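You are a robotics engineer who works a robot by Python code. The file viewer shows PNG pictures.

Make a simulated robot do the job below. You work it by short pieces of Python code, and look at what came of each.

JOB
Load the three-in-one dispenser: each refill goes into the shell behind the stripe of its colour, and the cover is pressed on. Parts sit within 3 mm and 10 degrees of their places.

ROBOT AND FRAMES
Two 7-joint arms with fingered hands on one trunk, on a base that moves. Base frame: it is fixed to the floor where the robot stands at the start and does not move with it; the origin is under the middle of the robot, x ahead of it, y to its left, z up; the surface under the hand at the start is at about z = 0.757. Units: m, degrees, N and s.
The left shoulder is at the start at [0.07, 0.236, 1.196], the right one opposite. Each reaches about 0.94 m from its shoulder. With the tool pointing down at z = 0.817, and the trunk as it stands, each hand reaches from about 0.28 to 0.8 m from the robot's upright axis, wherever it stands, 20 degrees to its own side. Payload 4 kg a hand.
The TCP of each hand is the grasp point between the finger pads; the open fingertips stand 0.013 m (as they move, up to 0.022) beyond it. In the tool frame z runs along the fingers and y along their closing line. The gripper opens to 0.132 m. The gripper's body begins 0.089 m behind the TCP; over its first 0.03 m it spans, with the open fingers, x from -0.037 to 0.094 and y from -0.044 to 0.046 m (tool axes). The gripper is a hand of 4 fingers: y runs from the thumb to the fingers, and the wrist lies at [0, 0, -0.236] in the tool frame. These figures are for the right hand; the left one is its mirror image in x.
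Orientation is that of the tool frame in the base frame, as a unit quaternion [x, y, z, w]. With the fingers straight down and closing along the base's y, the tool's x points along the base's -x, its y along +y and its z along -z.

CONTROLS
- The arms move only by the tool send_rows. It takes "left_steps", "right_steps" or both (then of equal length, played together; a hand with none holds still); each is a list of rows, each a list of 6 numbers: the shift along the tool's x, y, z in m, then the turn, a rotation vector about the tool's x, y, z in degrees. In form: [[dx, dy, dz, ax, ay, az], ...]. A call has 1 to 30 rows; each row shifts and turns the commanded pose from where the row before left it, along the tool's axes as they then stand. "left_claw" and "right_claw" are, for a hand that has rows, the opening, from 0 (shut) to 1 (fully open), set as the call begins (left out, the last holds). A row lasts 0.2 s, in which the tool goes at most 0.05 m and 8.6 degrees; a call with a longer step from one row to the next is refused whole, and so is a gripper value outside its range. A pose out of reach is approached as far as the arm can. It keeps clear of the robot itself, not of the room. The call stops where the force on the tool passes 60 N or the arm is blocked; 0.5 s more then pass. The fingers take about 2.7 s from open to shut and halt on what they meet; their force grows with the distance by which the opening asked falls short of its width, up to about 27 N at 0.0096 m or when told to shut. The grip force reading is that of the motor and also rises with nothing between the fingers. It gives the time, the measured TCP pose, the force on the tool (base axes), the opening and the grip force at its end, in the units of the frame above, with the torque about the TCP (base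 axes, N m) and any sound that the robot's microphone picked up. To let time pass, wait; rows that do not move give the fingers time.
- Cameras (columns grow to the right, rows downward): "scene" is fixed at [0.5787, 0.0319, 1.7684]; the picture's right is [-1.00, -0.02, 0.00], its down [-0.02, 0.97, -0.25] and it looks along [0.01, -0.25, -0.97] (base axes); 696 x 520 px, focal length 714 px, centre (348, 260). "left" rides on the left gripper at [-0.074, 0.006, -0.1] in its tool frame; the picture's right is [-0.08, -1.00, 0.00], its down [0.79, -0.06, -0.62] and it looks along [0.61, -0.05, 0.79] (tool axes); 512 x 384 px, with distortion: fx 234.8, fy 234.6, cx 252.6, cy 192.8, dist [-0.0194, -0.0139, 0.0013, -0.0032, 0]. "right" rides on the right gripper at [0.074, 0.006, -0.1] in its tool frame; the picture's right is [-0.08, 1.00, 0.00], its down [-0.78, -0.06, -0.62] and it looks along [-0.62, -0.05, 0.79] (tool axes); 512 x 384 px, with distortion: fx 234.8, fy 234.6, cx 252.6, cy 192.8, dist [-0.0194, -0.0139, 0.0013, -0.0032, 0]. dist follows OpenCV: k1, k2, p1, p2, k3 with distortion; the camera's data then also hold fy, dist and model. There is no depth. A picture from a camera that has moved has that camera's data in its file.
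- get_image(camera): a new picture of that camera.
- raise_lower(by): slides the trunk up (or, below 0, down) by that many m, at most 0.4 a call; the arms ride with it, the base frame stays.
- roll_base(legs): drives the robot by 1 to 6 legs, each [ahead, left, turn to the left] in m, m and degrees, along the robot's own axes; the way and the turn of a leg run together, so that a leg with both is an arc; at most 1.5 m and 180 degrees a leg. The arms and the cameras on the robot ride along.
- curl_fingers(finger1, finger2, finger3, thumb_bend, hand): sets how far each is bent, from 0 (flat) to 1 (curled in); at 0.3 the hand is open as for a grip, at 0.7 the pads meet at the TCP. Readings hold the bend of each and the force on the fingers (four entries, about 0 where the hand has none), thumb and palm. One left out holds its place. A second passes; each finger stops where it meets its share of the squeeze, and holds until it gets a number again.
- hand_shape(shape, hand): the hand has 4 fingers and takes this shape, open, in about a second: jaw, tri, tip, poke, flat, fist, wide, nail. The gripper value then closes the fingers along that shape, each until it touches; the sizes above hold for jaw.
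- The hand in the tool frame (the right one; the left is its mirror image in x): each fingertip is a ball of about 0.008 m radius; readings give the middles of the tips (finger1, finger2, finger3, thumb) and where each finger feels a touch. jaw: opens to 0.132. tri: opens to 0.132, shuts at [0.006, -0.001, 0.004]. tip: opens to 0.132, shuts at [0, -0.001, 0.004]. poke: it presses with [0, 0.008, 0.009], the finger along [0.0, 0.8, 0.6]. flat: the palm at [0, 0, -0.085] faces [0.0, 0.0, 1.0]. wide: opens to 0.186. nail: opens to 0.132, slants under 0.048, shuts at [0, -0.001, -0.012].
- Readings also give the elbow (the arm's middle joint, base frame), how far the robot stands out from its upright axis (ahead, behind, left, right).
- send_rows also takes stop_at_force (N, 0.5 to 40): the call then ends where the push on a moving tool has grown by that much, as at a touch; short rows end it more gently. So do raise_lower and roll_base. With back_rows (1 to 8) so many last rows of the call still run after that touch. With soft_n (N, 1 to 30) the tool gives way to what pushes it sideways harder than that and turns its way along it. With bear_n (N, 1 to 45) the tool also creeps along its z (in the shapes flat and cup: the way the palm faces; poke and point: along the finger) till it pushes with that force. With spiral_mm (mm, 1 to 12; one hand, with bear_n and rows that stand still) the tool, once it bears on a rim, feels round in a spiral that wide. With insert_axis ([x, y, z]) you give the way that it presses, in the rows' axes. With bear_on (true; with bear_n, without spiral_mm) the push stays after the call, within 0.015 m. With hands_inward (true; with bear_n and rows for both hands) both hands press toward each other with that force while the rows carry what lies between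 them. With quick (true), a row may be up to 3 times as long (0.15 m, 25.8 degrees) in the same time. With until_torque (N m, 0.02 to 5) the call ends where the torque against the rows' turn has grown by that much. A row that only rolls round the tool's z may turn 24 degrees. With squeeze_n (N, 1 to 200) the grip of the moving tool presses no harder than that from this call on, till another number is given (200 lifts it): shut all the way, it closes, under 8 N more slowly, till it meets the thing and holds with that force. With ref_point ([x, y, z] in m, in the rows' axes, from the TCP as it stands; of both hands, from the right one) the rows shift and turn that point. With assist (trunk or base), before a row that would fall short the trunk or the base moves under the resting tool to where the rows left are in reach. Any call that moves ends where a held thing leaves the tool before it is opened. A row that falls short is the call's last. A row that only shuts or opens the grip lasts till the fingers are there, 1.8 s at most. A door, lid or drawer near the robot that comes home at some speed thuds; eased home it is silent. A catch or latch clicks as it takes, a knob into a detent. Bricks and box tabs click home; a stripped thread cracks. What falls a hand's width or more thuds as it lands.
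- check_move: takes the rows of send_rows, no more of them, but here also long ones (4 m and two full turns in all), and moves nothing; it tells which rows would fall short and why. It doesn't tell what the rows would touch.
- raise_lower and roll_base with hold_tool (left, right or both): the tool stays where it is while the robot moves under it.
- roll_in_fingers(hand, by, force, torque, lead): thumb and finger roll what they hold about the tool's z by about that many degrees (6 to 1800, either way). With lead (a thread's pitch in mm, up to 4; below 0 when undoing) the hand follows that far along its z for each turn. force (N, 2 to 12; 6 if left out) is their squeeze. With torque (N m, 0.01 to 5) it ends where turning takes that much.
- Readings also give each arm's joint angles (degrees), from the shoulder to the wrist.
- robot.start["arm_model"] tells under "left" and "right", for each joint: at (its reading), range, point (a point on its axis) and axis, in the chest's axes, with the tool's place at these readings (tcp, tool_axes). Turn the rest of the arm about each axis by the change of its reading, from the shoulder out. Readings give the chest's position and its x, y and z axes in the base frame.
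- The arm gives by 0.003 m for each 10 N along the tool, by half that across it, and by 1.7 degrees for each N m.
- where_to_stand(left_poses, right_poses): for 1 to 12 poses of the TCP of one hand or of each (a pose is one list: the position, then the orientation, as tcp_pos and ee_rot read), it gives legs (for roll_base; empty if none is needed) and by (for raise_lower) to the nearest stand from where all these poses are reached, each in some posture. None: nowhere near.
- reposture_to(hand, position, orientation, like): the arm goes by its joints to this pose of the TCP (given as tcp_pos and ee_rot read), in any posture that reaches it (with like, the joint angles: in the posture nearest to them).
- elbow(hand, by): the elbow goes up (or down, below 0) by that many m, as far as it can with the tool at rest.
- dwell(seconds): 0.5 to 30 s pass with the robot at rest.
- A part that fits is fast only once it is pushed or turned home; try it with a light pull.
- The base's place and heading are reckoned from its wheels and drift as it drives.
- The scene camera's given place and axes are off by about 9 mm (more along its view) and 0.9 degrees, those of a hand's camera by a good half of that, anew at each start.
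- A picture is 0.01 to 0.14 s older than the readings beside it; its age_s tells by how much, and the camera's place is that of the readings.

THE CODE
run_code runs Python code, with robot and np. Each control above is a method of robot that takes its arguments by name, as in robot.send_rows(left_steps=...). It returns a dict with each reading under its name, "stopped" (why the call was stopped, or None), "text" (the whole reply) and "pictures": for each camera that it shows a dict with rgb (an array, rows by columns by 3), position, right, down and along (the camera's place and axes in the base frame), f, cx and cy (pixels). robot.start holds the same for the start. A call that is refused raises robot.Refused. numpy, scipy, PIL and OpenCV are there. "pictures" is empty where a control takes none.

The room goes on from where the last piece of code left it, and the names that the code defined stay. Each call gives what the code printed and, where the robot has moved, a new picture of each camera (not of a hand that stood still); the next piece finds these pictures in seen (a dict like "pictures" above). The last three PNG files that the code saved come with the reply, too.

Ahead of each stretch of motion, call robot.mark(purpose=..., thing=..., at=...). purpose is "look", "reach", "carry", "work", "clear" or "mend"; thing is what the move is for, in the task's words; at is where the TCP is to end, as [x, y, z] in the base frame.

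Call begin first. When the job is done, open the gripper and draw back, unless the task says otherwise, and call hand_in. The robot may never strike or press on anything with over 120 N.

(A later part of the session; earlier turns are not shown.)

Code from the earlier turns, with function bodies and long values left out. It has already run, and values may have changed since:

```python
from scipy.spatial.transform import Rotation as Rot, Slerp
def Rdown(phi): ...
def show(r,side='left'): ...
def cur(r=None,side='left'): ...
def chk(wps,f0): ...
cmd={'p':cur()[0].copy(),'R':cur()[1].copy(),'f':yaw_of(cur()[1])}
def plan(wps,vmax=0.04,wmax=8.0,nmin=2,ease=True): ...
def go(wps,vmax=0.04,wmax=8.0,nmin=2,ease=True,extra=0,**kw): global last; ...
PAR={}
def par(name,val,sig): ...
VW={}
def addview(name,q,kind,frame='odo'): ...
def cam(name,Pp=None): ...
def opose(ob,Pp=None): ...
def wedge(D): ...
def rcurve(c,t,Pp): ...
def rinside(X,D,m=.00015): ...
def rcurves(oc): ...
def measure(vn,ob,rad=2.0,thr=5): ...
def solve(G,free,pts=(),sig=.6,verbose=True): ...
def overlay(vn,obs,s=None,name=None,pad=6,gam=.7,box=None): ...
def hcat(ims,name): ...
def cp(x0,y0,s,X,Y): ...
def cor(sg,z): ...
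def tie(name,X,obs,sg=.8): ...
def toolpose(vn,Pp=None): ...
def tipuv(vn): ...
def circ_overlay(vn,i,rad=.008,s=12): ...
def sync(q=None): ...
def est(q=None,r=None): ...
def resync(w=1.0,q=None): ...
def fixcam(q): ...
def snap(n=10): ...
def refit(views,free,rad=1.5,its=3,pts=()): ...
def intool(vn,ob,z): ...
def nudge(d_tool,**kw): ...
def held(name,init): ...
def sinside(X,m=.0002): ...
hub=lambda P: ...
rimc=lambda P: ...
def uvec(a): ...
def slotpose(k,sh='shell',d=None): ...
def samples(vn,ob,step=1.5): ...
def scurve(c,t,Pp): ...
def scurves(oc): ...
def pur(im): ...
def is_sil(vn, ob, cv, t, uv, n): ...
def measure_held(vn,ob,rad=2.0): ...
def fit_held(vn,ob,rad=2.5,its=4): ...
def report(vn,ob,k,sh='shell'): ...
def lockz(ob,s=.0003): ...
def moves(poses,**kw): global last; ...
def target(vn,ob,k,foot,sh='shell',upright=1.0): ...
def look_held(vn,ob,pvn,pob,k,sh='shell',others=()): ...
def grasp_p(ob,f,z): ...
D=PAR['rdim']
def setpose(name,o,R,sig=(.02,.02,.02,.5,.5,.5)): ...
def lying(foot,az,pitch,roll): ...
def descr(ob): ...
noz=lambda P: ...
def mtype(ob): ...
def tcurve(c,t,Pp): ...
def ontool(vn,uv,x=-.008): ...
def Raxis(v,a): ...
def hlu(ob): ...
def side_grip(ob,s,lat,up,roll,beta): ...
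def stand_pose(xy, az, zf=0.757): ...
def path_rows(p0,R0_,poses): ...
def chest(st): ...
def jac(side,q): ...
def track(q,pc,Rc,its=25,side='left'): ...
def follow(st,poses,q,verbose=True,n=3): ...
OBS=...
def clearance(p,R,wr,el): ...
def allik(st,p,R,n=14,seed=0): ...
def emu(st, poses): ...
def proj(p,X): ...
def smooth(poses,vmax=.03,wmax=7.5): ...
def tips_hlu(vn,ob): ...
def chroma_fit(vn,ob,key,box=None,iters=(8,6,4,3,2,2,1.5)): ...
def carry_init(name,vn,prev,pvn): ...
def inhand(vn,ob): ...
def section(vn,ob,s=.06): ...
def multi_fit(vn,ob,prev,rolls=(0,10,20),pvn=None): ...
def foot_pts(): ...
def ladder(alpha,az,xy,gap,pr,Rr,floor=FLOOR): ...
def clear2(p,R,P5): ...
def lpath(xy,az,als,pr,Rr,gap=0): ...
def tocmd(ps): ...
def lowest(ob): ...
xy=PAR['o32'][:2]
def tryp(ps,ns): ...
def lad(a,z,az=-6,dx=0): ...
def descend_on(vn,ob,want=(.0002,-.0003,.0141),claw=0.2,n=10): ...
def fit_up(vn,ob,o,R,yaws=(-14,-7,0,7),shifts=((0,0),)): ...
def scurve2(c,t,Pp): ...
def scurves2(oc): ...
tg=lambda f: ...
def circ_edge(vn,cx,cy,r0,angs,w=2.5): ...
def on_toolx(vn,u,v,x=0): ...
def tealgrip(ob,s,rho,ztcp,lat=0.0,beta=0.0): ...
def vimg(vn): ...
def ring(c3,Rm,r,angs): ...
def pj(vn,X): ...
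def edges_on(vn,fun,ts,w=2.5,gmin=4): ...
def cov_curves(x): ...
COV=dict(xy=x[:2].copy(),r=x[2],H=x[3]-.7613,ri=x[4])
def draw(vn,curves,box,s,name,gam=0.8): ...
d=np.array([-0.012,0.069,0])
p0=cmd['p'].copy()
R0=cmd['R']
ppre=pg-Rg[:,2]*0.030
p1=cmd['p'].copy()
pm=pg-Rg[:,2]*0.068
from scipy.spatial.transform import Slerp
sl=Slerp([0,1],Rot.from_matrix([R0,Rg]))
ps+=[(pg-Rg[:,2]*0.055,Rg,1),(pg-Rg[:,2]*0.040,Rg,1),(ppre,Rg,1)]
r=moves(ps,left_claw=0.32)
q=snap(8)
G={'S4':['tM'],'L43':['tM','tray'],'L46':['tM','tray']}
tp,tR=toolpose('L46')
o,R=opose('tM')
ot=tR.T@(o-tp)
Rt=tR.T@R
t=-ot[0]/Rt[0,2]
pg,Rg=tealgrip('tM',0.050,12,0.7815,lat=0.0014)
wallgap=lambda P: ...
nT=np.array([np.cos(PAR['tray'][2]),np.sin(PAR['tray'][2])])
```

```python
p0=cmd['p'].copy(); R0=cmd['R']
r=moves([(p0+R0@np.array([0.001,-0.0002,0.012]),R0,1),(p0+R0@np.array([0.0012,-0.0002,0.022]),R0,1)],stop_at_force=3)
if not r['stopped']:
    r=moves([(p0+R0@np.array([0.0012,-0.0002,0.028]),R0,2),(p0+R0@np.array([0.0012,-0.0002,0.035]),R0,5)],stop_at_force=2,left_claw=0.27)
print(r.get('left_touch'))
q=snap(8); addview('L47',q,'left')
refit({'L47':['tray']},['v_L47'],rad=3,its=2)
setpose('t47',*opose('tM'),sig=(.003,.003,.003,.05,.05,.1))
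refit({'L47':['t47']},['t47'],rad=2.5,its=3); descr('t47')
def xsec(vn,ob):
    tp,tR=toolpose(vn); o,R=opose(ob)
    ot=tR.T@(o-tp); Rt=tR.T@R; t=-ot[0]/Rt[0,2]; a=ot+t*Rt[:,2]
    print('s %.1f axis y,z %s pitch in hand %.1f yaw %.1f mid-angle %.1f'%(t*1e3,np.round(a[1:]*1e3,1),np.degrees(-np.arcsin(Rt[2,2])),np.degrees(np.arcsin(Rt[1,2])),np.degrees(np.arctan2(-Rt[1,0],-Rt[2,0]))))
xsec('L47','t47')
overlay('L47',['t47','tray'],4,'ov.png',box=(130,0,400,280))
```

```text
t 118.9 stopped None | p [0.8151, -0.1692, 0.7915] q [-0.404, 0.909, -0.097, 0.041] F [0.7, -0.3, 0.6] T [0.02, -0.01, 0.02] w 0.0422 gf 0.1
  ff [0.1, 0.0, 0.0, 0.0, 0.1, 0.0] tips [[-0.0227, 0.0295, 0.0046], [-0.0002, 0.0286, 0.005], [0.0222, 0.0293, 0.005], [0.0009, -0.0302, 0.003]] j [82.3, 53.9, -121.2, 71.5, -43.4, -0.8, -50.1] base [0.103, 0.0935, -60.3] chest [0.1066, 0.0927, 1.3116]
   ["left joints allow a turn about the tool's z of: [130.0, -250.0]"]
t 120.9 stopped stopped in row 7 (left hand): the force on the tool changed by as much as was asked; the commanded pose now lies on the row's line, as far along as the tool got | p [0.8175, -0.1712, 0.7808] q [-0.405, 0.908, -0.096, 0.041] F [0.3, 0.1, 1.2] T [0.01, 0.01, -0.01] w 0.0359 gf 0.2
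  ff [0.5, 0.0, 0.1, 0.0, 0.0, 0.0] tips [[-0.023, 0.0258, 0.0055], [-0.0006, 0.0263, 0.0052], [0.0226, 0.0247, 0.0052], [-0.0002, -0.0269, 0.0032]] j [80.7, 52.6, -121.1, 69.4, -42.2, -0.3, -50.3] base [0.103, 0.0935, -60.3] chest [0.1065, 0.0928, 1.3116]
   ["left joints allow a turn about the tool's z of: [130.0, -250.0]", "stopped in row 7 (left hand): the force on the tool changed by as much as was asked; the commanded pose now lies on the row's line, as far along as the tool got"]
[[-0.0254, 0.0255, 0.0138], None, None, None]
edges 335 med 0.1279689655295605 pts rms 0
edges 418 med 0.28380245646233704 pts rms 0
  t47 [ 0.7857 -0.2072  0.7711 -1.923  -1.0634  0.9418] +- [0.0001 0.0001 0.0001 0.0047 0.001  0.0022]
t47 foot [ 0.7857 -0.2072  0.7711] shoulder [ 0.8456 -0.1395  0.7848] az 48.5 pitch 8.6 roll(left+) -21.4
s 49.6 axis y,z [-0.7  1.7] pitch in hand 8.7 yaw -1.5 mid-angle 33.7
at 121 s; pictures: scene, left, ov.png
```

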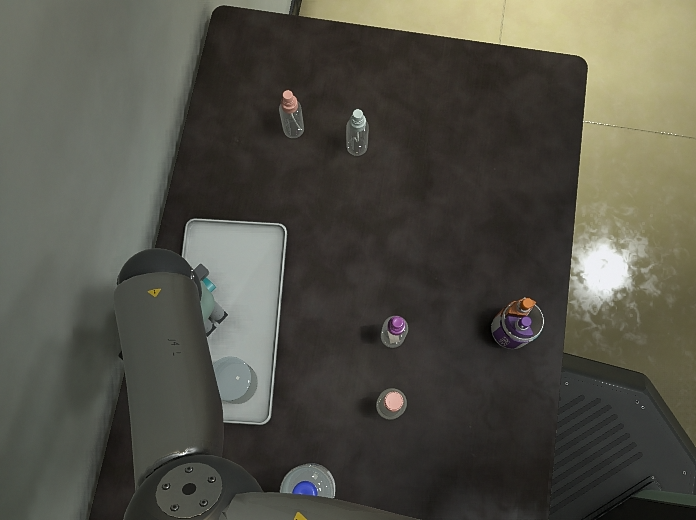

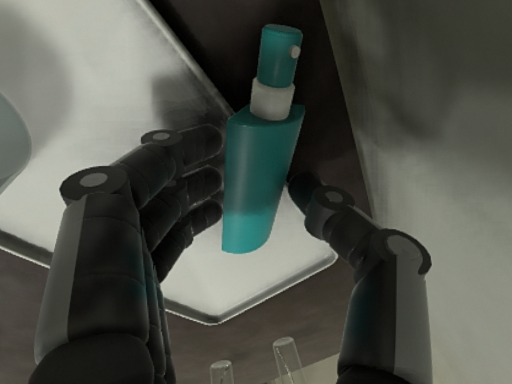

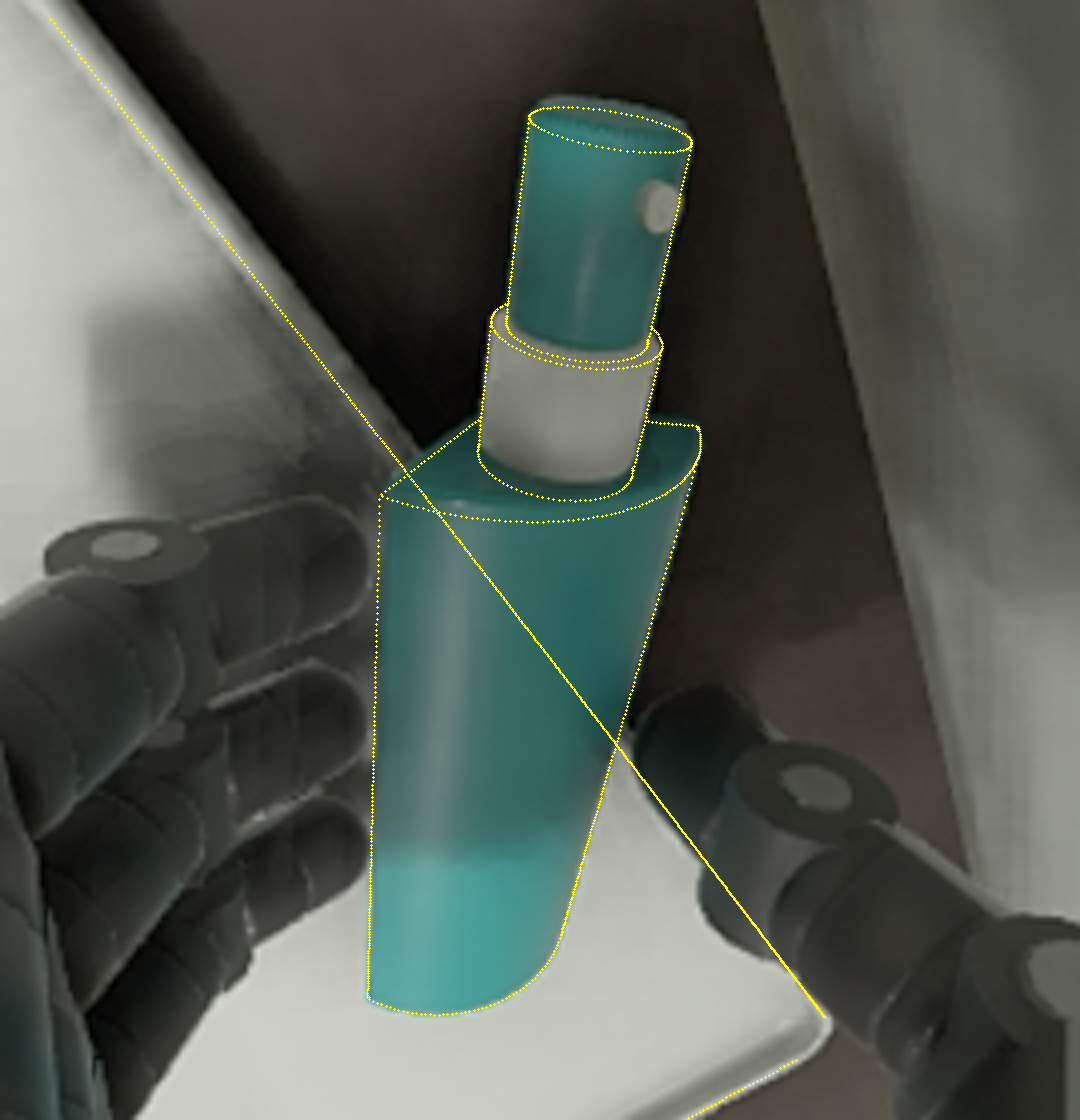

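```python
r=robot.send_rows(left_steps=[[0]*6]*10,left_claw=0.0,squeeze_n=6); last=r; show(r); print(r.get('left_touch'))
q=snap(8); addview('L48',q,'left')
PAR['v_L48']=PAR['v_L47'].copy()
setpose('t48',*opose('t47'),sig=(.005,.005,.005,.1,.1,.2))
multi_fit('L48','t48','t47',rolls=(0,-8,-16,8))
descr('t48'); xsec('L48','t48')
overlay('L48',['t48','tray'],4,'ov.png',box=(130,0,400,280))
```

```text
t 123.5 stopped None | p [0.8177, -0.1711, 0.7806] q [-0.405, 0.908, -0.097, 0.042] F [0.0, 0.7, -0.2] T [-0.01, 0.03, -0.01] w 0.0224 gf 6.5
  ff [1.8, 1.2, 1.6, 0.0, 5.1, 0.0] tips [[-0.0229, 0.0179, 0.0044], [-0.0002, 0.0194, 0.0055], [0.0233, 0.0179, 0.0045], [-0.0002, -0.0207, 0.003]] j [80.7, 52.7, -121.1, 69.5, -42.1, -0.4, -50.3] base [0.103, 0.0935, -60.3] chest [0.1065, 0.0927, 1.3116]
   ["left joints allow a turn about the tool's z of: [130.0, -250.0]"]
[[-0.0233, 0.0122, 0.0035], [-0.0005, 0.0116, 0.0019], [0.0221, 0.0118, 0.0033], [0.0001, -0.0127, 0.0052]]
fit (np.float64(0.371725312753361), 167)
t48 foot [ 0.7855 -0.2078  0.7743] shoulder [ 0.8457 -0.1395  0.783 ] az 48.6 pitch 5.4 roll(left+) -25.9
s 50.1 axis y,z [-0.9  1. ] pitch in hand 5.6 yaw -0.7 mid-angle 38.1
at 124 s; pictures: scene, left, ov.png
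```

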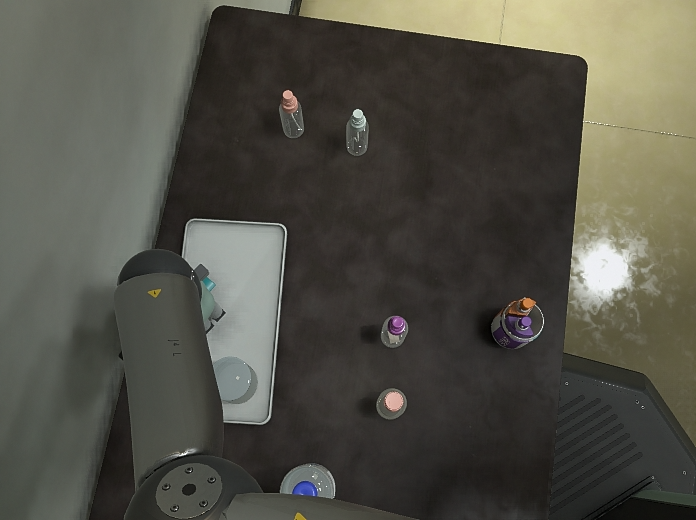

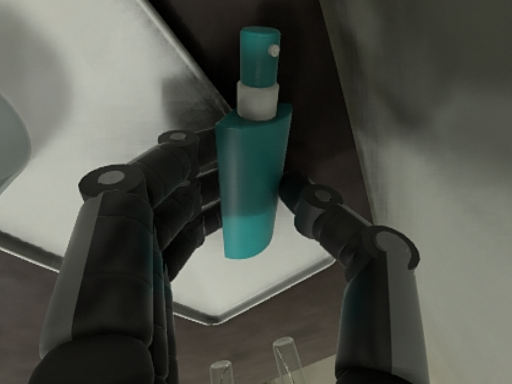

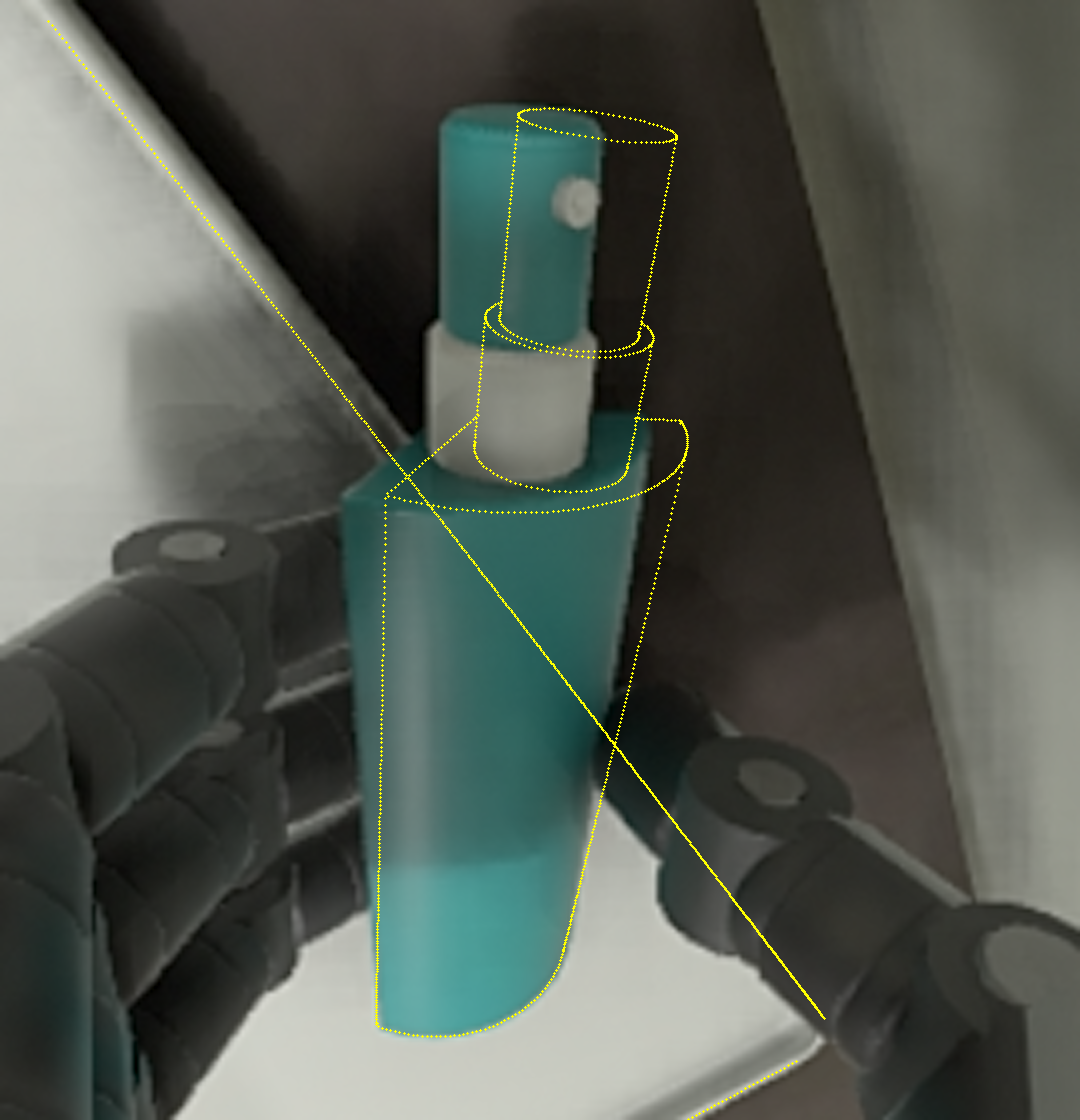

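```python
VW['L48']['occ']=['t48']
o,R=lying([0.7858,-0.2078,0.7745],52.5,6,-30)
setpose('t48',o,R,sig=(.005,.005,.005,.1,.1,.2))
for rad in (4,3,2,1.5): refit({'L48':['t48']},['t48'],rad=rad,its=2)
descr('t48'); xsec('L48','t48'); print(lowest('t48'))
overlay('L48',['t48','tray'],4,'ov.png',box=(130,0,400,280))
```

```text
edges 508 med 0.3488580066618838 pts rms 0
  t48 [ 0.7861 -0.2083  0.7743 -1.809  -1.1696  0.918 ] +- [0.0001 0.0001 0.0001 0.0039 0.001  0.0017]
edges 525 med 0.38042917382758507 pts rms 0
  t48 [ 0.7861 -0.2084  0.7742 -1.8129 -1.1712  0.9226] +- [0.0001 0.0001 0.0001 0.0037 0.001  0.0017]
edges 525 med 0.3636209851187081 pts rms 0
  t48 [ 0.7861 -0.2084  0.7742 -1.8133 -1.1713  0.9227] +- [0.0001 0.0001 0.0001 0.0037 0.001  0.0017]
edges 522 med 0.3853430492154863 pts rms 0
  t48 [ 0.7861 -0.2084  0.7742 -1.8136 -1.1712  0.9226] +- [0.0001 0.0001 0.0001 0.0037 0.001  0.0017]
t48 foot [ 0.7861 -0.2084  0.7742] shoulder [ 0.8424 -0.1368  0.7815] az 51.8 pitch 4.6 roll(left+) -24.3
s 50.2 axis y,z [1.2 1.4] pitch in hand 5.5 yaw 2.6 mid-angle 36.7
2.2
at 124 s; pictures: ov.png
```

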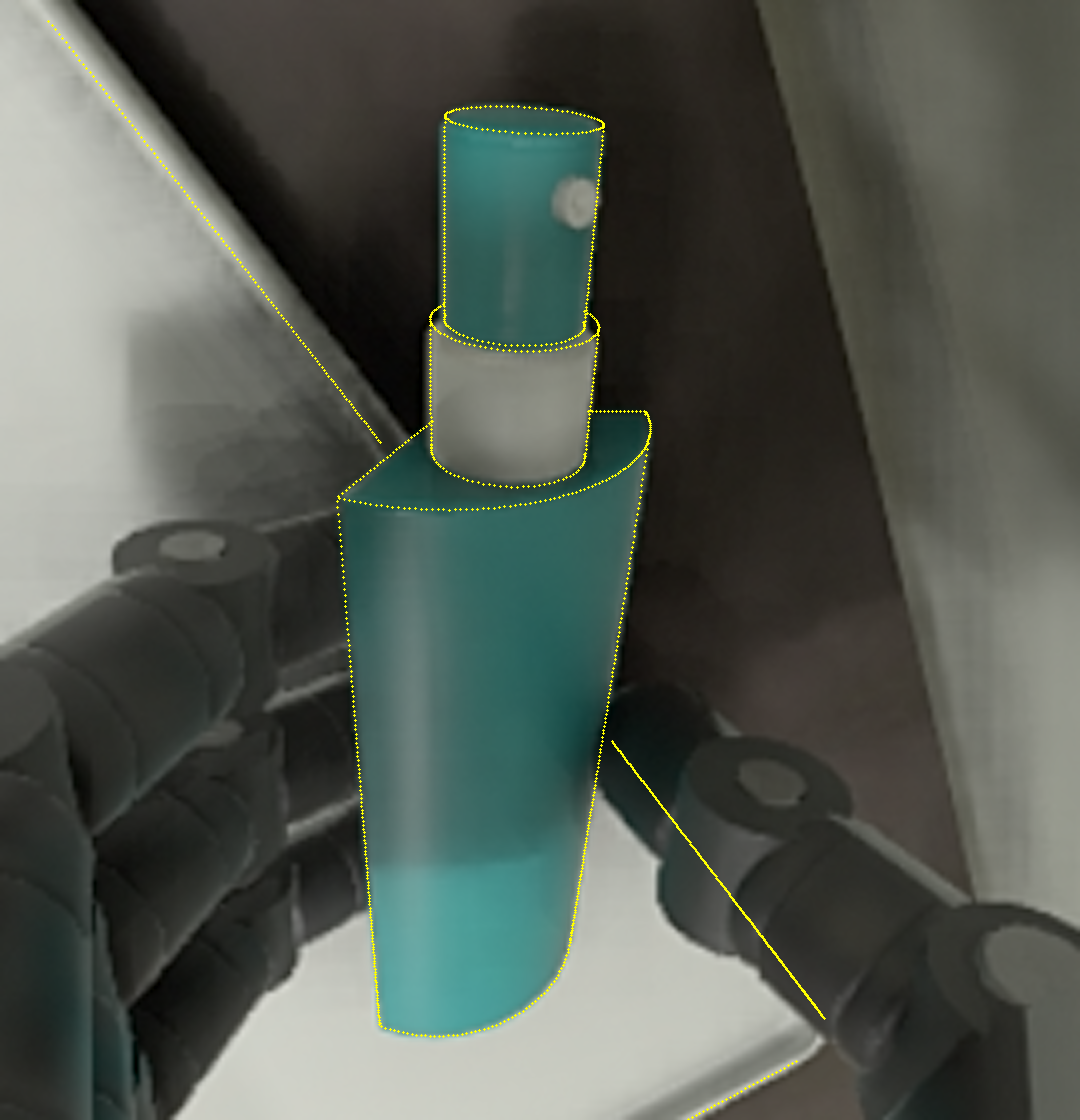

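```python
for v in ('L27','L29','L30','L31','L32','L33','L34'):
    rr=VW[v]['q'].get('r'); 
    if rr: print(v,rr['left_joint angles'],rr['left_tcp_pos'],rr['left_elbow'])
def inhand_pose(vn,ob):
    tp,tR=toolpose(vn); o,R=opose(ob); return tR.T@(o-tp), tR.T@R
oh,Rh=inhand_pose('L48','t48')
tp48,tR48=toolpose('L48')
offp=cmd['p']-tp48; offR=tR48.T@cmd['R']
print('off',offp,np.degrees(Rot.from_matrix(offR).as_rotvec()))
def wedge_pts():
    a=np.radians(np.linspace(-60,60,13)); P=np.r_[[[-D[3],0]],np.c_[D[0]*np.cos(a)-D[3],D[0]*np.sin(a)]]
    return np.c_[P,np.zeros(len(P))]
WP=wedge_pts()
def Rtool(az,al,rho,tw=0):
    return Rot.from_euler('z',az,degrees=True).as_matrix()@Rot.from_euler('y',-al,degrees=True).as_matrix()@Rot.from_euler('x',-rho,degrees=True).as_matrix()@Rdown(0)@Rot.from_euler('z',tw,degrees=True).as_matrix()
def tlad(xy,az,al,rho,tw,gap,oh,Rh):
    Rt=Rtool(az,al,rho,tw); low=((Rt@Rh@WP.T)[2]).min()
    foot=np.array([xy[0],xy[1],0.7613+gap-low]); return foot-Rt@oh,Rt
print(np.degrees(Rot.from_matrix(tR48.T@Rtool(48,0,12.2)).as_rotvec()))
for tw in (-2.6,2.6):
    p,R=tlad((.745,-.263),-6,84.5,0,tw,0,oh,Rh); print(tw,p,R@Rh[:,2],'block',p+R@np.array([.058,0,-.10]))
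```

```text
L27 [77.4, 29.8, -121.4, 44.6, -55.4, 17.7, -103.3] [0.7473, -0.2489, 0.7756] [0.6222, -0.0362, 1.2367]
L29 [83.0, 35.3, -122.7, 76.0, -56.3, -25.1, -82.7] [0.747, -0.2534, 0.8108] [0.6452, -0.0147, 1.2667]
L30 [53.8, 16.2, -106.7, 48.6, -61.5, -97.1, -76.1] [0.7462, -0.2612, 0.8318] [0.5375, -0.049, 1.1175]
L31 [54.3, 16.2, -107.8, 48.7, -60.8, -94.9, -75.9] [0.7485, -0.2603, 0.8273] [0.5346, -0.0493, 1.1162]
L32 [54.3, 16.2, -107.8, 48.6, -60.8, -94.9, -75.9] [0.7485, -0.2605, 0.8272] [0.5346, -0.0493, 1.1162]
L33 [91.3, 39.0, -110.8, 60.8, -72.9, 10.3, -33.8] [0.7503, -0.2615, 0.9231] [0.6573, 0.0005, 1.315]
L34 [85.2, 36.3, -111.5, 54.8, -67.5, 10.3, -35.6] [0.7522, -0.2627, 0.8656] [0.648, -0.0141, 1.2814]
off [-0.0011 -0.002   0.0005] [-0.0533  0.0111  0.071 ]
[ 0.0715 -0.1958  0.1326]
-2.6 [ 0.744  -0.2595  0.813 ] [0.0097 0.0896 0.9959] block [ 0.6392 -0.2511  0.7649]
2.6 [ 0.7435 -0.264   0.8116] [ 0.0006 -0.0002  1.    ] block [ 0.6393 -0.2504  0.7635]
at 124 s; pictures: none, as the robot has not moved
```

```python
from scipy.interpolate import PchipInterpolator
K=np.array([[0,.7861,-.2084,48,0,12.2,0,.0022],
[2,.7845,-.2100,48,2.5,12,0,.0045],
[4,.777,-.218,44,8,11.3,0,.0045],
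[7,.762,-.236,31,18,8.5,.5,.0045],
[10,.750,-.253,16,29,5,1.2,.0045],
[12,.746,-.260,7,37,3,1.6,.0045],
[14,.745,-.263,0,47,1.2,2,.0045],
[16,.745,-.263,-4.5,59,.2,2.4,.004],
[18,.745,-.263,-6,71,0,2.6,.004],
[20,.745,-.263,-6,79,0,2.6,.004]])
IP=PchipInterpolator(K[:,0],K[:,1:])
def tpath(ks,oh,Rh):
    out=[]
    for k in ks:
        x,y,az,al,rho,tw,gap=IP(k); p,R=tlad((x,y),az,al,rho,tw,gap,oh,Rh); out.append((p,R))
    return out
prev=None
for k,(p,R) in enumerate(tpath(range(0,21),oh,Rh)):
    head=p+R@(oh+Rh[:,2]*.122)
    print(k,np.round(p,4),'wall: cam %.3f th %.3f head %.3f'%(wallgap(p+R@np.array([-.097,-.016,-.09])),wallgap(p+R@np.array([-.011,-.060,-.042])),wallgap(head)),'f3 z %.4f'%(p+R@np.array([.023,.019,.0145]))[2], 'step %.1f'%(0 if prev is None else np.degrees(Rot.from_matrix(prev.T@R).magnitude())))
    prev=R
ps=[(p+offp,R@offR,1) for p,R in tpath(range(1,21),oh,Rh)]
print(tryp([(p,R) for p,R,n in ps],[1]*20))
```

```text
0 [ 0.8178 -0.1697  0.7809] wall: cam 0.015 th 0.016 head 0.030 f3 z 0.7627 step 0.0
1 [ 0.8172 -0.1702  0.7833] wall: cam 0.016 th 0.017 head 0.031 f3 z 0.7647 step 0.9
2 [ 0.816  -0.1715  0.7853] wall: cam 0.018 th 0.019 head 0.032 f3 z 0.7662 step 1.6
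3 [ 0.8136 -0.1757  0.7873] wall: cam 0.020 th 0.022 head 0.032 f3 z 0.7674 step 2.8
4 [ 0.8104 -0.1826  0.7898] wall: cam 0.021 th 0.027 head 0.032 f3 z 0.7689 step 4.1
5 [ 0.8072 -0.1908  0.7923] wall: cam 0.022 th 0.032 head 0.030 f3 z 0.7704 step 4.8
6 [ 0.8038 -0.2008  0.7949] wall: cam 0.022 th 0.038 head 0.028 f3 z 0.7722 step 5.8
7 [ 0.8003 -0.2111  0.7974] wall: cam 0.024 th 0.044 head 0.027 f3 z 0.7740 step 6.0
8 [ 0.7967 -0.2215  0.7998] wall: cam 0.027 th 0.052 head 0.026 f3 z 0.7758 step 6.0
9 [ 0.7927 -0.2319  0.8022] wall: cam 0.033 th 0.061 head 0.027 f3 z 0.7776 step 6.2
10 [ 0.789  -0.2412  0.8046] wall: cam 0.040 th 0.070 head 0.028 f3 z 0.7795 step 6.1
11 [ 0.7854 -0.2492  0.8071] wall: cam 0.049 th 0.079 head 0.031 f3 z 0.7816 step 5.9
12 [ 0.7819 -0.2556  0.8095] wall: cam 0.060 th 0.088 head 0.035 f3 z 0.7836 step 5.8
13 [ 0.7784 -0.2604  0.8119] wall: cam 0.074 th 0.098 head 0.040 f3 z 0.7856 step 5.9
14 [ 0.7745 -0.2635  0.8141] wall: cam 0.089 th 0.107 head 0.048 f3 z 0.7876 step 6.0
15 [ 0.7702 -0.2649  0.8157] wall: cam 0.107 th 0.117 head 0.057 f3 z 0.7891 step 6.3
16 [ 0.7653 -0.2656  0.8168] wall: cam 0.126 th 0.127 head 0.068 f3 z 0.7903 step 6.4
17 [ 0.7601 -0.2656  0.8175] wall: cam 0.146 th 0.136 head 0.081 f3 z 0.7913 step 6.4
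18 [ 0.7552 -0.2653  0.8176] wall: cam 0.163 th 0.144 head 0.092 f3 z 0.7919 step 5.7
19 [ 0.7514 -0.2649  0.8172] wall: cam 0.176 th 0.149 head 0.102 f3 z 0.7922 step 4.4
20 [ 0.7483 -0.2645  0.8168] wall: cam 0.186 th 0.153 head 0.109 f3 z 0.7923 step 3.5
every row is in reach
at 124 s; pictures: scene
```

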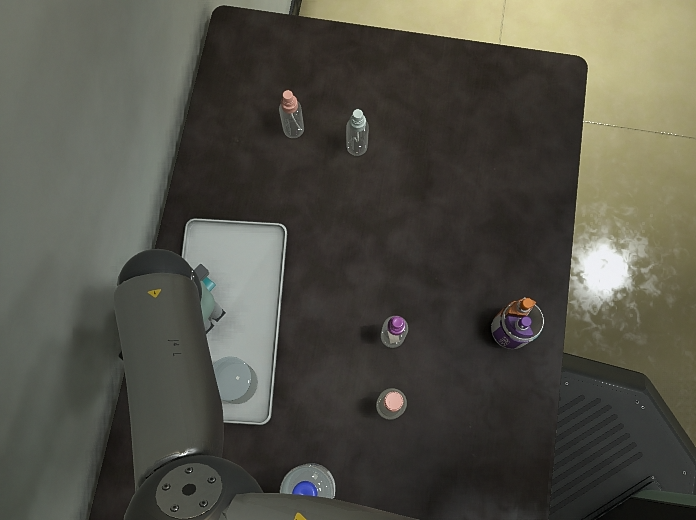

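```python
robot.mark(purpose='mend',thing='teal refill (stand it up on the tray)',at=[0.745,-0.264,0.812])
r=moves(ps[:11],squeeze_n=9); print(r.get('left_touch'))
def reheld(vn,ob,pvn,pob,sig=(.003,.003,.003,.08,.08,.15),rads=(4,3,2,1.5)):
    o_,R_=inhand_pose(pvn,pob); tp,tR=toolpose(vn)
    setpose(ob,tp+tR@o_,tR@R_,sig=sig); VW[vn]['occ']=[ob]
    import io,contextlib
    with contextlib.redirect_stdout(io.StringIO()) as f:
        for rad in rads: refit({vn:[ob]},[ob],rad=rad,its=2)
    print(f.getvalue().splitlines()[-2])
q=snap(8); addview('L49',q,'left')
reheld('L49','t49','L48','t48'); descr('t49'); xsec('L49','t49'); print(lowest('t49'))
overlay('L49',['t49','tray'],4,'ov.png',box=(130,0,400,280))
```

```text
t 126.2 stopped None | p [0.7852, -0.2517, 0.8064] q [-0.073, 0.956, 0.0, 0.286] F [-0.1, 0.5, -0.6] T [0.0, 0.02, -0.01] w 0.0219 gf 9.3
  ff [2.8, 1.6, 2.9, 0.0, 7.6, 0.1] tips [[-0.0229, 0.0179, 0.0044], [-0.0002, 0.0177, 0.0051], [0.023, 0.0168, 0.0049], [0.0003, -0.0216, 0.0036]] j [82.4, 29.1, -125.9, 65.1, -60.2, -22.7, -68.3] base [0.103, 0.0935, -60.3] chest [0.1067, 0.0922, 1.3115]
   ["left joints allow a turn about the tool's z of: [110.0, -360.0]"]
[[-0.0237, 0.0119, 0.003], [0.0, 0.0117, 0.0025], [0.0236, 0.0116, 0.0029], [0.0003, -0.0145, 0.0049]]
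edges 488 med 0.30213543824436 pts rms 0
t49 foot [ 0.7466 -0.2604  0.7735] shoulder [ 0.8163 -0.2442  0.8303] az 13.1 pitch 38.4 roll(left+) -34.0
s 50.3 axis y,z [0.9 1.3] pitch in hand 5.5 yaw 2.4 mid-angle 39.1
3.3
at 126 s; pictures: scene, left, ov.png
```

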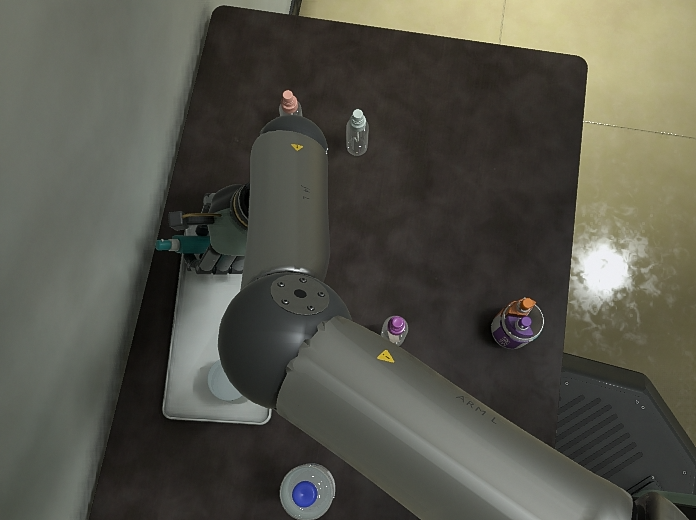

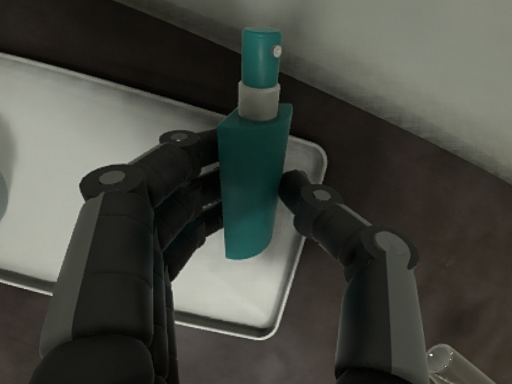

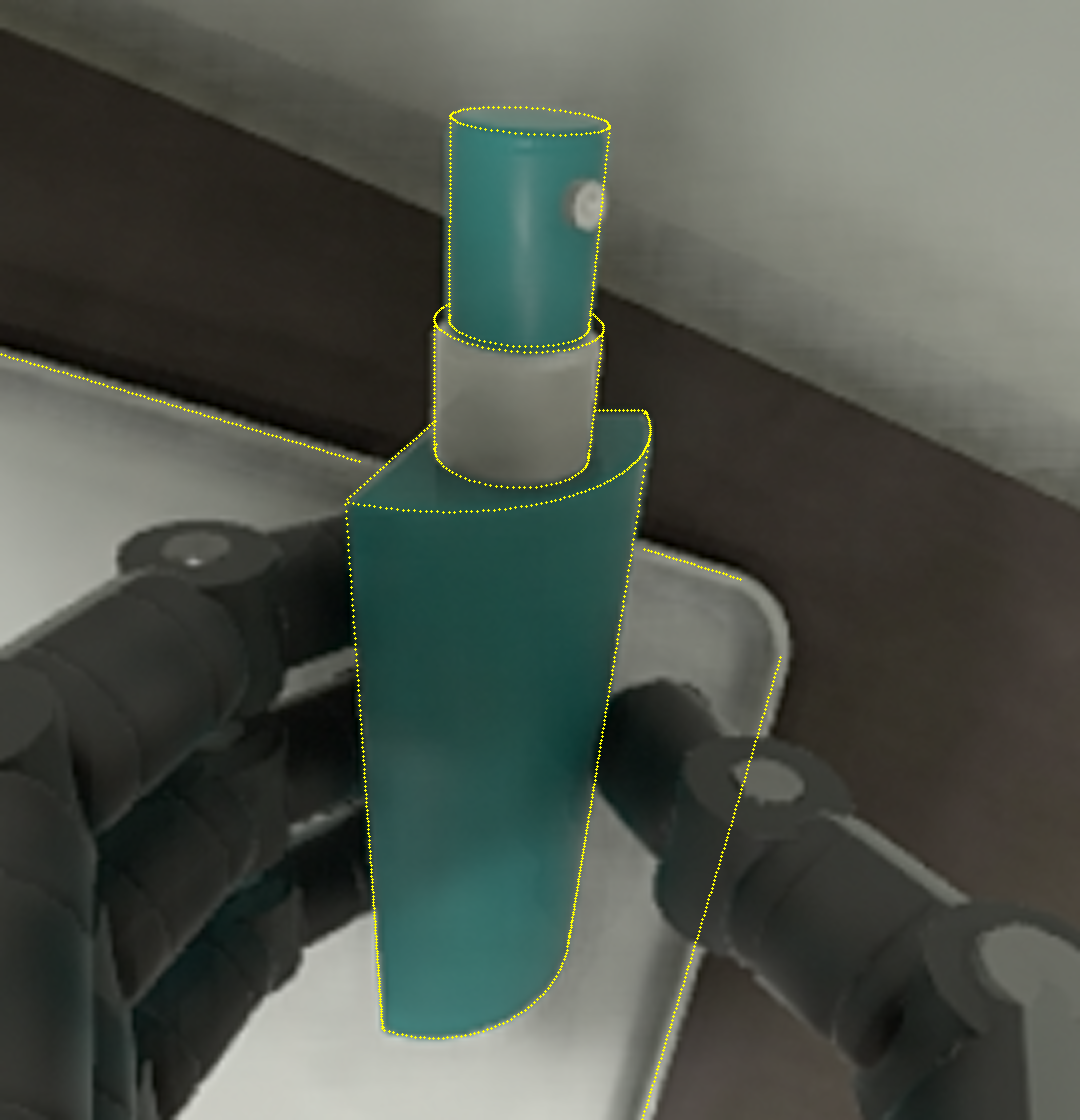

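```python
r=moves(ps[11:20]); print(r.get('left_touch'))
q=snap(8); addview('L50',q,'left')
reheld('L50','t50','L49','t49'); descr('t50'); xsec('L50','t50'); print(lowest('t50'))
tp,tR=toolpose('L50'); print('block',tp+tR@np.array([.058,0,-.10]), 'axis',opose('t50')[1][:,2])
overlay('L50',['t50','tray'],4,'ov.png',box=(130,0,400,280))
```

```text
t 129.1 stopped None | p [0.747, -0.2669, 0.8181] q [0.057, 0.769, -0.018, 0.636] F [0.4, -0.2, 0.0] T [-0.02, 0.0, -0.02] w 0.0219 gf 8.8
  ff [2.8, 1.5, 2.7, 0.1, 7.6, 0.0] tips [[-0.0229, 0.0179, 0.0044], [-0.0002, 0.0177, 0.0051], [0.023, 0.0168, 0.0049], [0.0003, -0.0216, 0.0036]] j [59.4, 12.2, -115.5, 47.0, -78.3, -80.2, -60.6] base [0.103, 0.0935, -60.3] chest [0.1055, 0.0922, 1.3115]
   ["left joints allow a turn about the tool's z of: [130.0, -360.0]"]
[[-0.0233, 0.0115, 0.003], [0.0004, 0.0117, 0.0016], [0.0227, 0.0113, 0.0025], [-0.0002, -0.0144, 0.0051]]
edges 509 med 0.29738360465430935 pts rms 0
t50 foot [ 0.7439 -0.2661  0.7659] shoulder [ 0.7521 -0.2673  0.8569] az -7.8 pitch 84.8 roll(left+) -41.3
s 50.7 axis y,z [0.9 1.3] pitch in hand 5.8 yaw 2.4 mid-angle 39.6
3.4
block [ 0.6387 -0.2537  0.7789] axis [ 0.0898 -0.0123  0.9959]
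at 129 s; pictures: scene, left, ov.png
```

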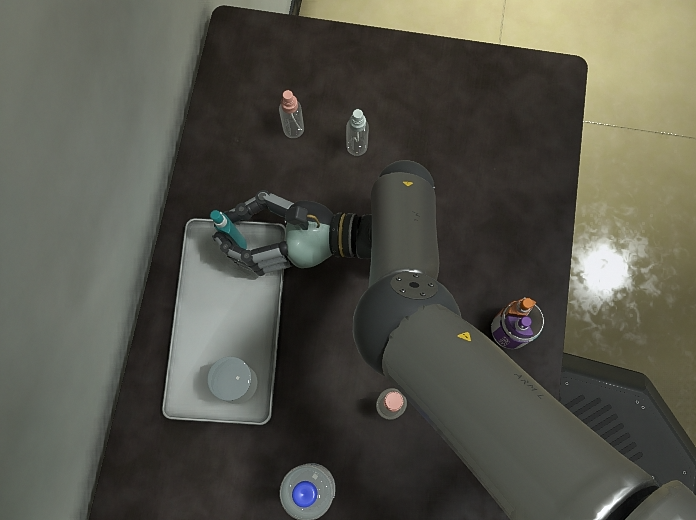

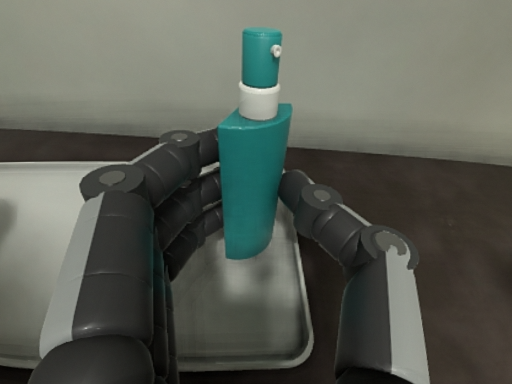

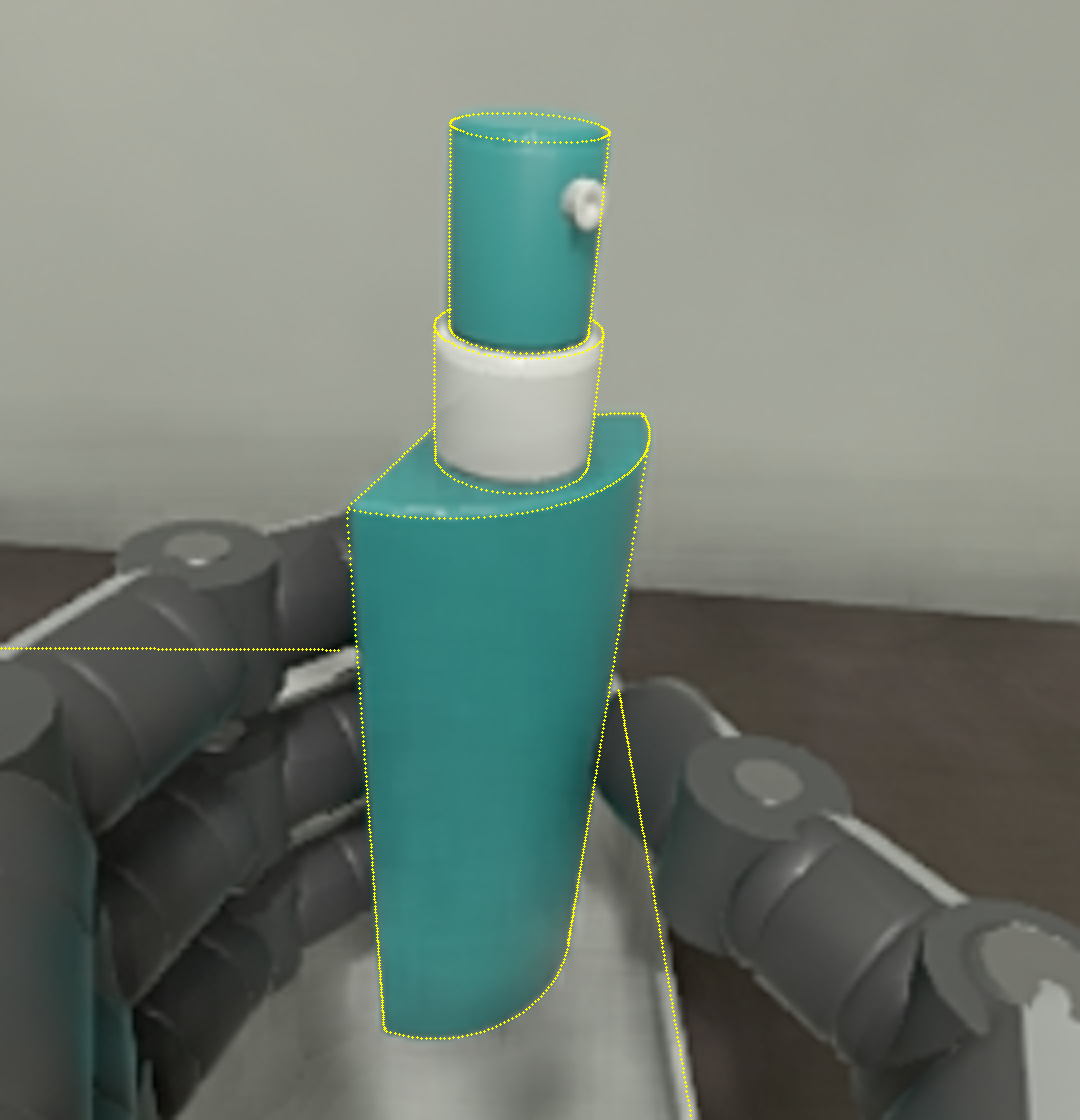

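```python
oh,Rh=inhand_pose('L50','t50'); tp,tR=toolpose('L50'); o,R=opose('t50')
offp=cmd['p']-tp; offR=tR.T@cmd['R']
ax=R[:,2]; v=np.cross(ax,[0,0,1]); dR=Rot.from_rotvec(v/np.linalg.norm(v)*np.arcsin(np.linalg.norm(v))*0.95).as_matrix()
Rt=dR@tR
def at_gap(g): return np.array([.744,-.2645,.7613+g])-Rt@oh+offp, Rt@offR
r=moves([(*at_gap(.0025),2),(*at_gap(-.003),4)],stop_at_force=1.5); print(r.get('left_touch'))
q=snap(8); addview('L51',q,'left')
reheld('L51','t51','L50','t50'); descr('t51'); xsec('L51','t51'); print(lowest('t51'))
tp,tR=toolpose('L51'); print('block',tp+tR@np.array([.058,0,-.10]), 'axis',opose('t51')[1][:,2])
```

```text
t 131.0 stopped stopped in row 6 (left hand): the force on the tool changed by as much as was asked; the commanded pose now lies on the row's line, as far along as the tool got | p [0.7441, -0.2637, 0.8114] q [0.053, 0.741, -0.018, 0.669] F [0.2, 0.2, 0.0] T [-0.02, -0.01, 0.04] w 0.0218 gf 8.8
  ff [2.9, 1.5, 2.9, 0.0, 7.5, 0.0] tips [[-0.0229, 0.0179, 0.0044], [-0.0002, 0.0177, 0.0051], [0.023, 0.0168, 0.0049], [0.0003, -0.0216, 0.0036]] j [55.4, 10.9, -113.0, 41.8, -70.3, -87.2, -67.8] base [0.103, 0.0935, -60.3] chest [0.1053, 0.0923, 1.3131]
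   ["left joints allow a turn about the tool's z of: [120.0, -360.0]", "stopped in row 6 (left hand): the force on the tool changed by as much as was asked; the commanded pose now lies on the row's line, as far along as the tool got"]
[[-0.0236, 0.0122, 0.0035], [0.0, 0.0117, 0.002], [0.0227, 0.0108, 0.0028], [-0.0003, -0.0143, 0.0051]]
edges 503 med 0.29935801432774156 pts rms 0
t51 foot [ 0.7445 -0.2635  0.7606] shoulder [ 0.7442 -0.2634  0.8519] az 155.7 pitch 89.8 roll(left+) 121.3
s 50.3 axis y,z [0.9 0.9] pitch in hand 6.2 yaw 2.6 mid-angle 40.4
-0.8
block [ 0.6386 -0.2512  0.7638] axis [-0.0037  0.0017  1.    ]
at 131 s; pictures: scene, left
```

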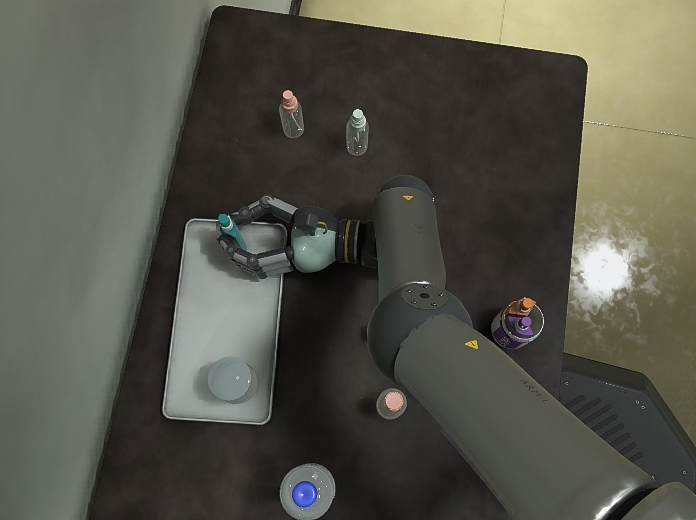

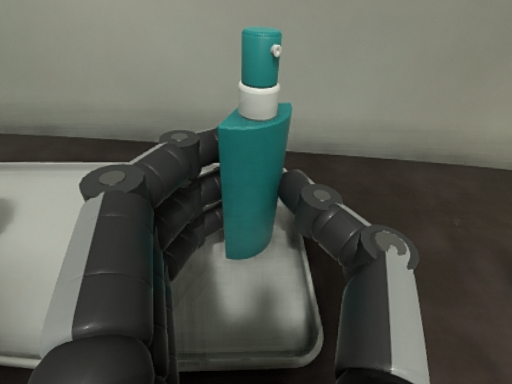

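```python
robot.mark(purpose='clear',thing='teal refill',at=[0.745,-0.2635,0.922])
r=robot.send_rows(left_steps=[[0]*6]*4,left_claw=0.42); last=r; show(r); print(r.get('left_touch'))
q=snap(8); addview('L52',q,'left')
reheld('L52','t52','L51','t51'); descr('t52'); xsec('L52','t52'); print(lowest('t52')); o,R=opose('t52'); print(R[:,2],'mid az',np.degrees(np.arctan2(R[1,0],R[0,0])))
overlay('L52',['t52','tray'],4,'ov.png',box=(130,0,400,280))
print(xy, lad(60,.834,-8,-.002), lad(30,.856,-8), lad(3,.902,-6))
```

```text
t 133.1 stopped None | p [0.7442, -0.2638, 0.8112] q [0.055, 0.741, -0.019, 0.669] F [-0.3, 0.7, 0.1] T [0.04, -0.02, 0.0] w 0.0552 gf 0.2
  ff [0.0, 0.1, 0.0, 0.0, 0.0, 0.0] tips [[-0.0227, 0.0356, 0.0039], [0.0004, 0.035, 0.0046], [0.024, 0.0349, 0.0053], [-0.0004, -0.0372, 0.0037]] j [55.4, 10.9, -113.0, 41.8, -70.3, -87.2, -67.9] base [0.103, 0.0935, -60.3] chest [0.1054, 0.0922, 1.3131]
   ["left joints allow a turn about the tool's z of: [120.0, -360.0]"]
None
edges 513 med 0.2988833720977144 pts rms 0
t52 foot [ 0.7445 -0.2638  0.7604] shoulder [ 0.743  -0.2631  0.8518] az 157.7 pitch 89.0 roll(left+) 121.1
s 50.4 axis y,z [1.  0.2] pitch in hand 7.0 yaw 2.8 mid-angle 42.7
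-1.2
[-0.0167  0.0068  0.9998] mid az -143.45027921920314
[ 0.7515 -0.263 ] (array([ 0.7495, -0.263 ,  0.834 ]), array([[-0.4951,  0.1392,  0.8576],
       [ 0.0696,  0.9903, -0.1205],
       [-0.866 , -0.    , -0.5   ]])) (array([ 0.7515, -0.263 ,  0.856 ]), array([[-0.8576,  0.1392,  0.4951],
       [ 0.1205,  0.9903, -0.0696],
       [-0.5   , -0.    , -0.866 ]])) (array([ 0.7515, -0.263 ,  0.902 ]), array([[-0.9932,  0.1045,  0.052 ],
       [ 0.1044,  0.9945, -0.0055],
       [-0.0523, -0.    , -0.9986]]))
at 133 s; pictures: scene, left, ov.png
```

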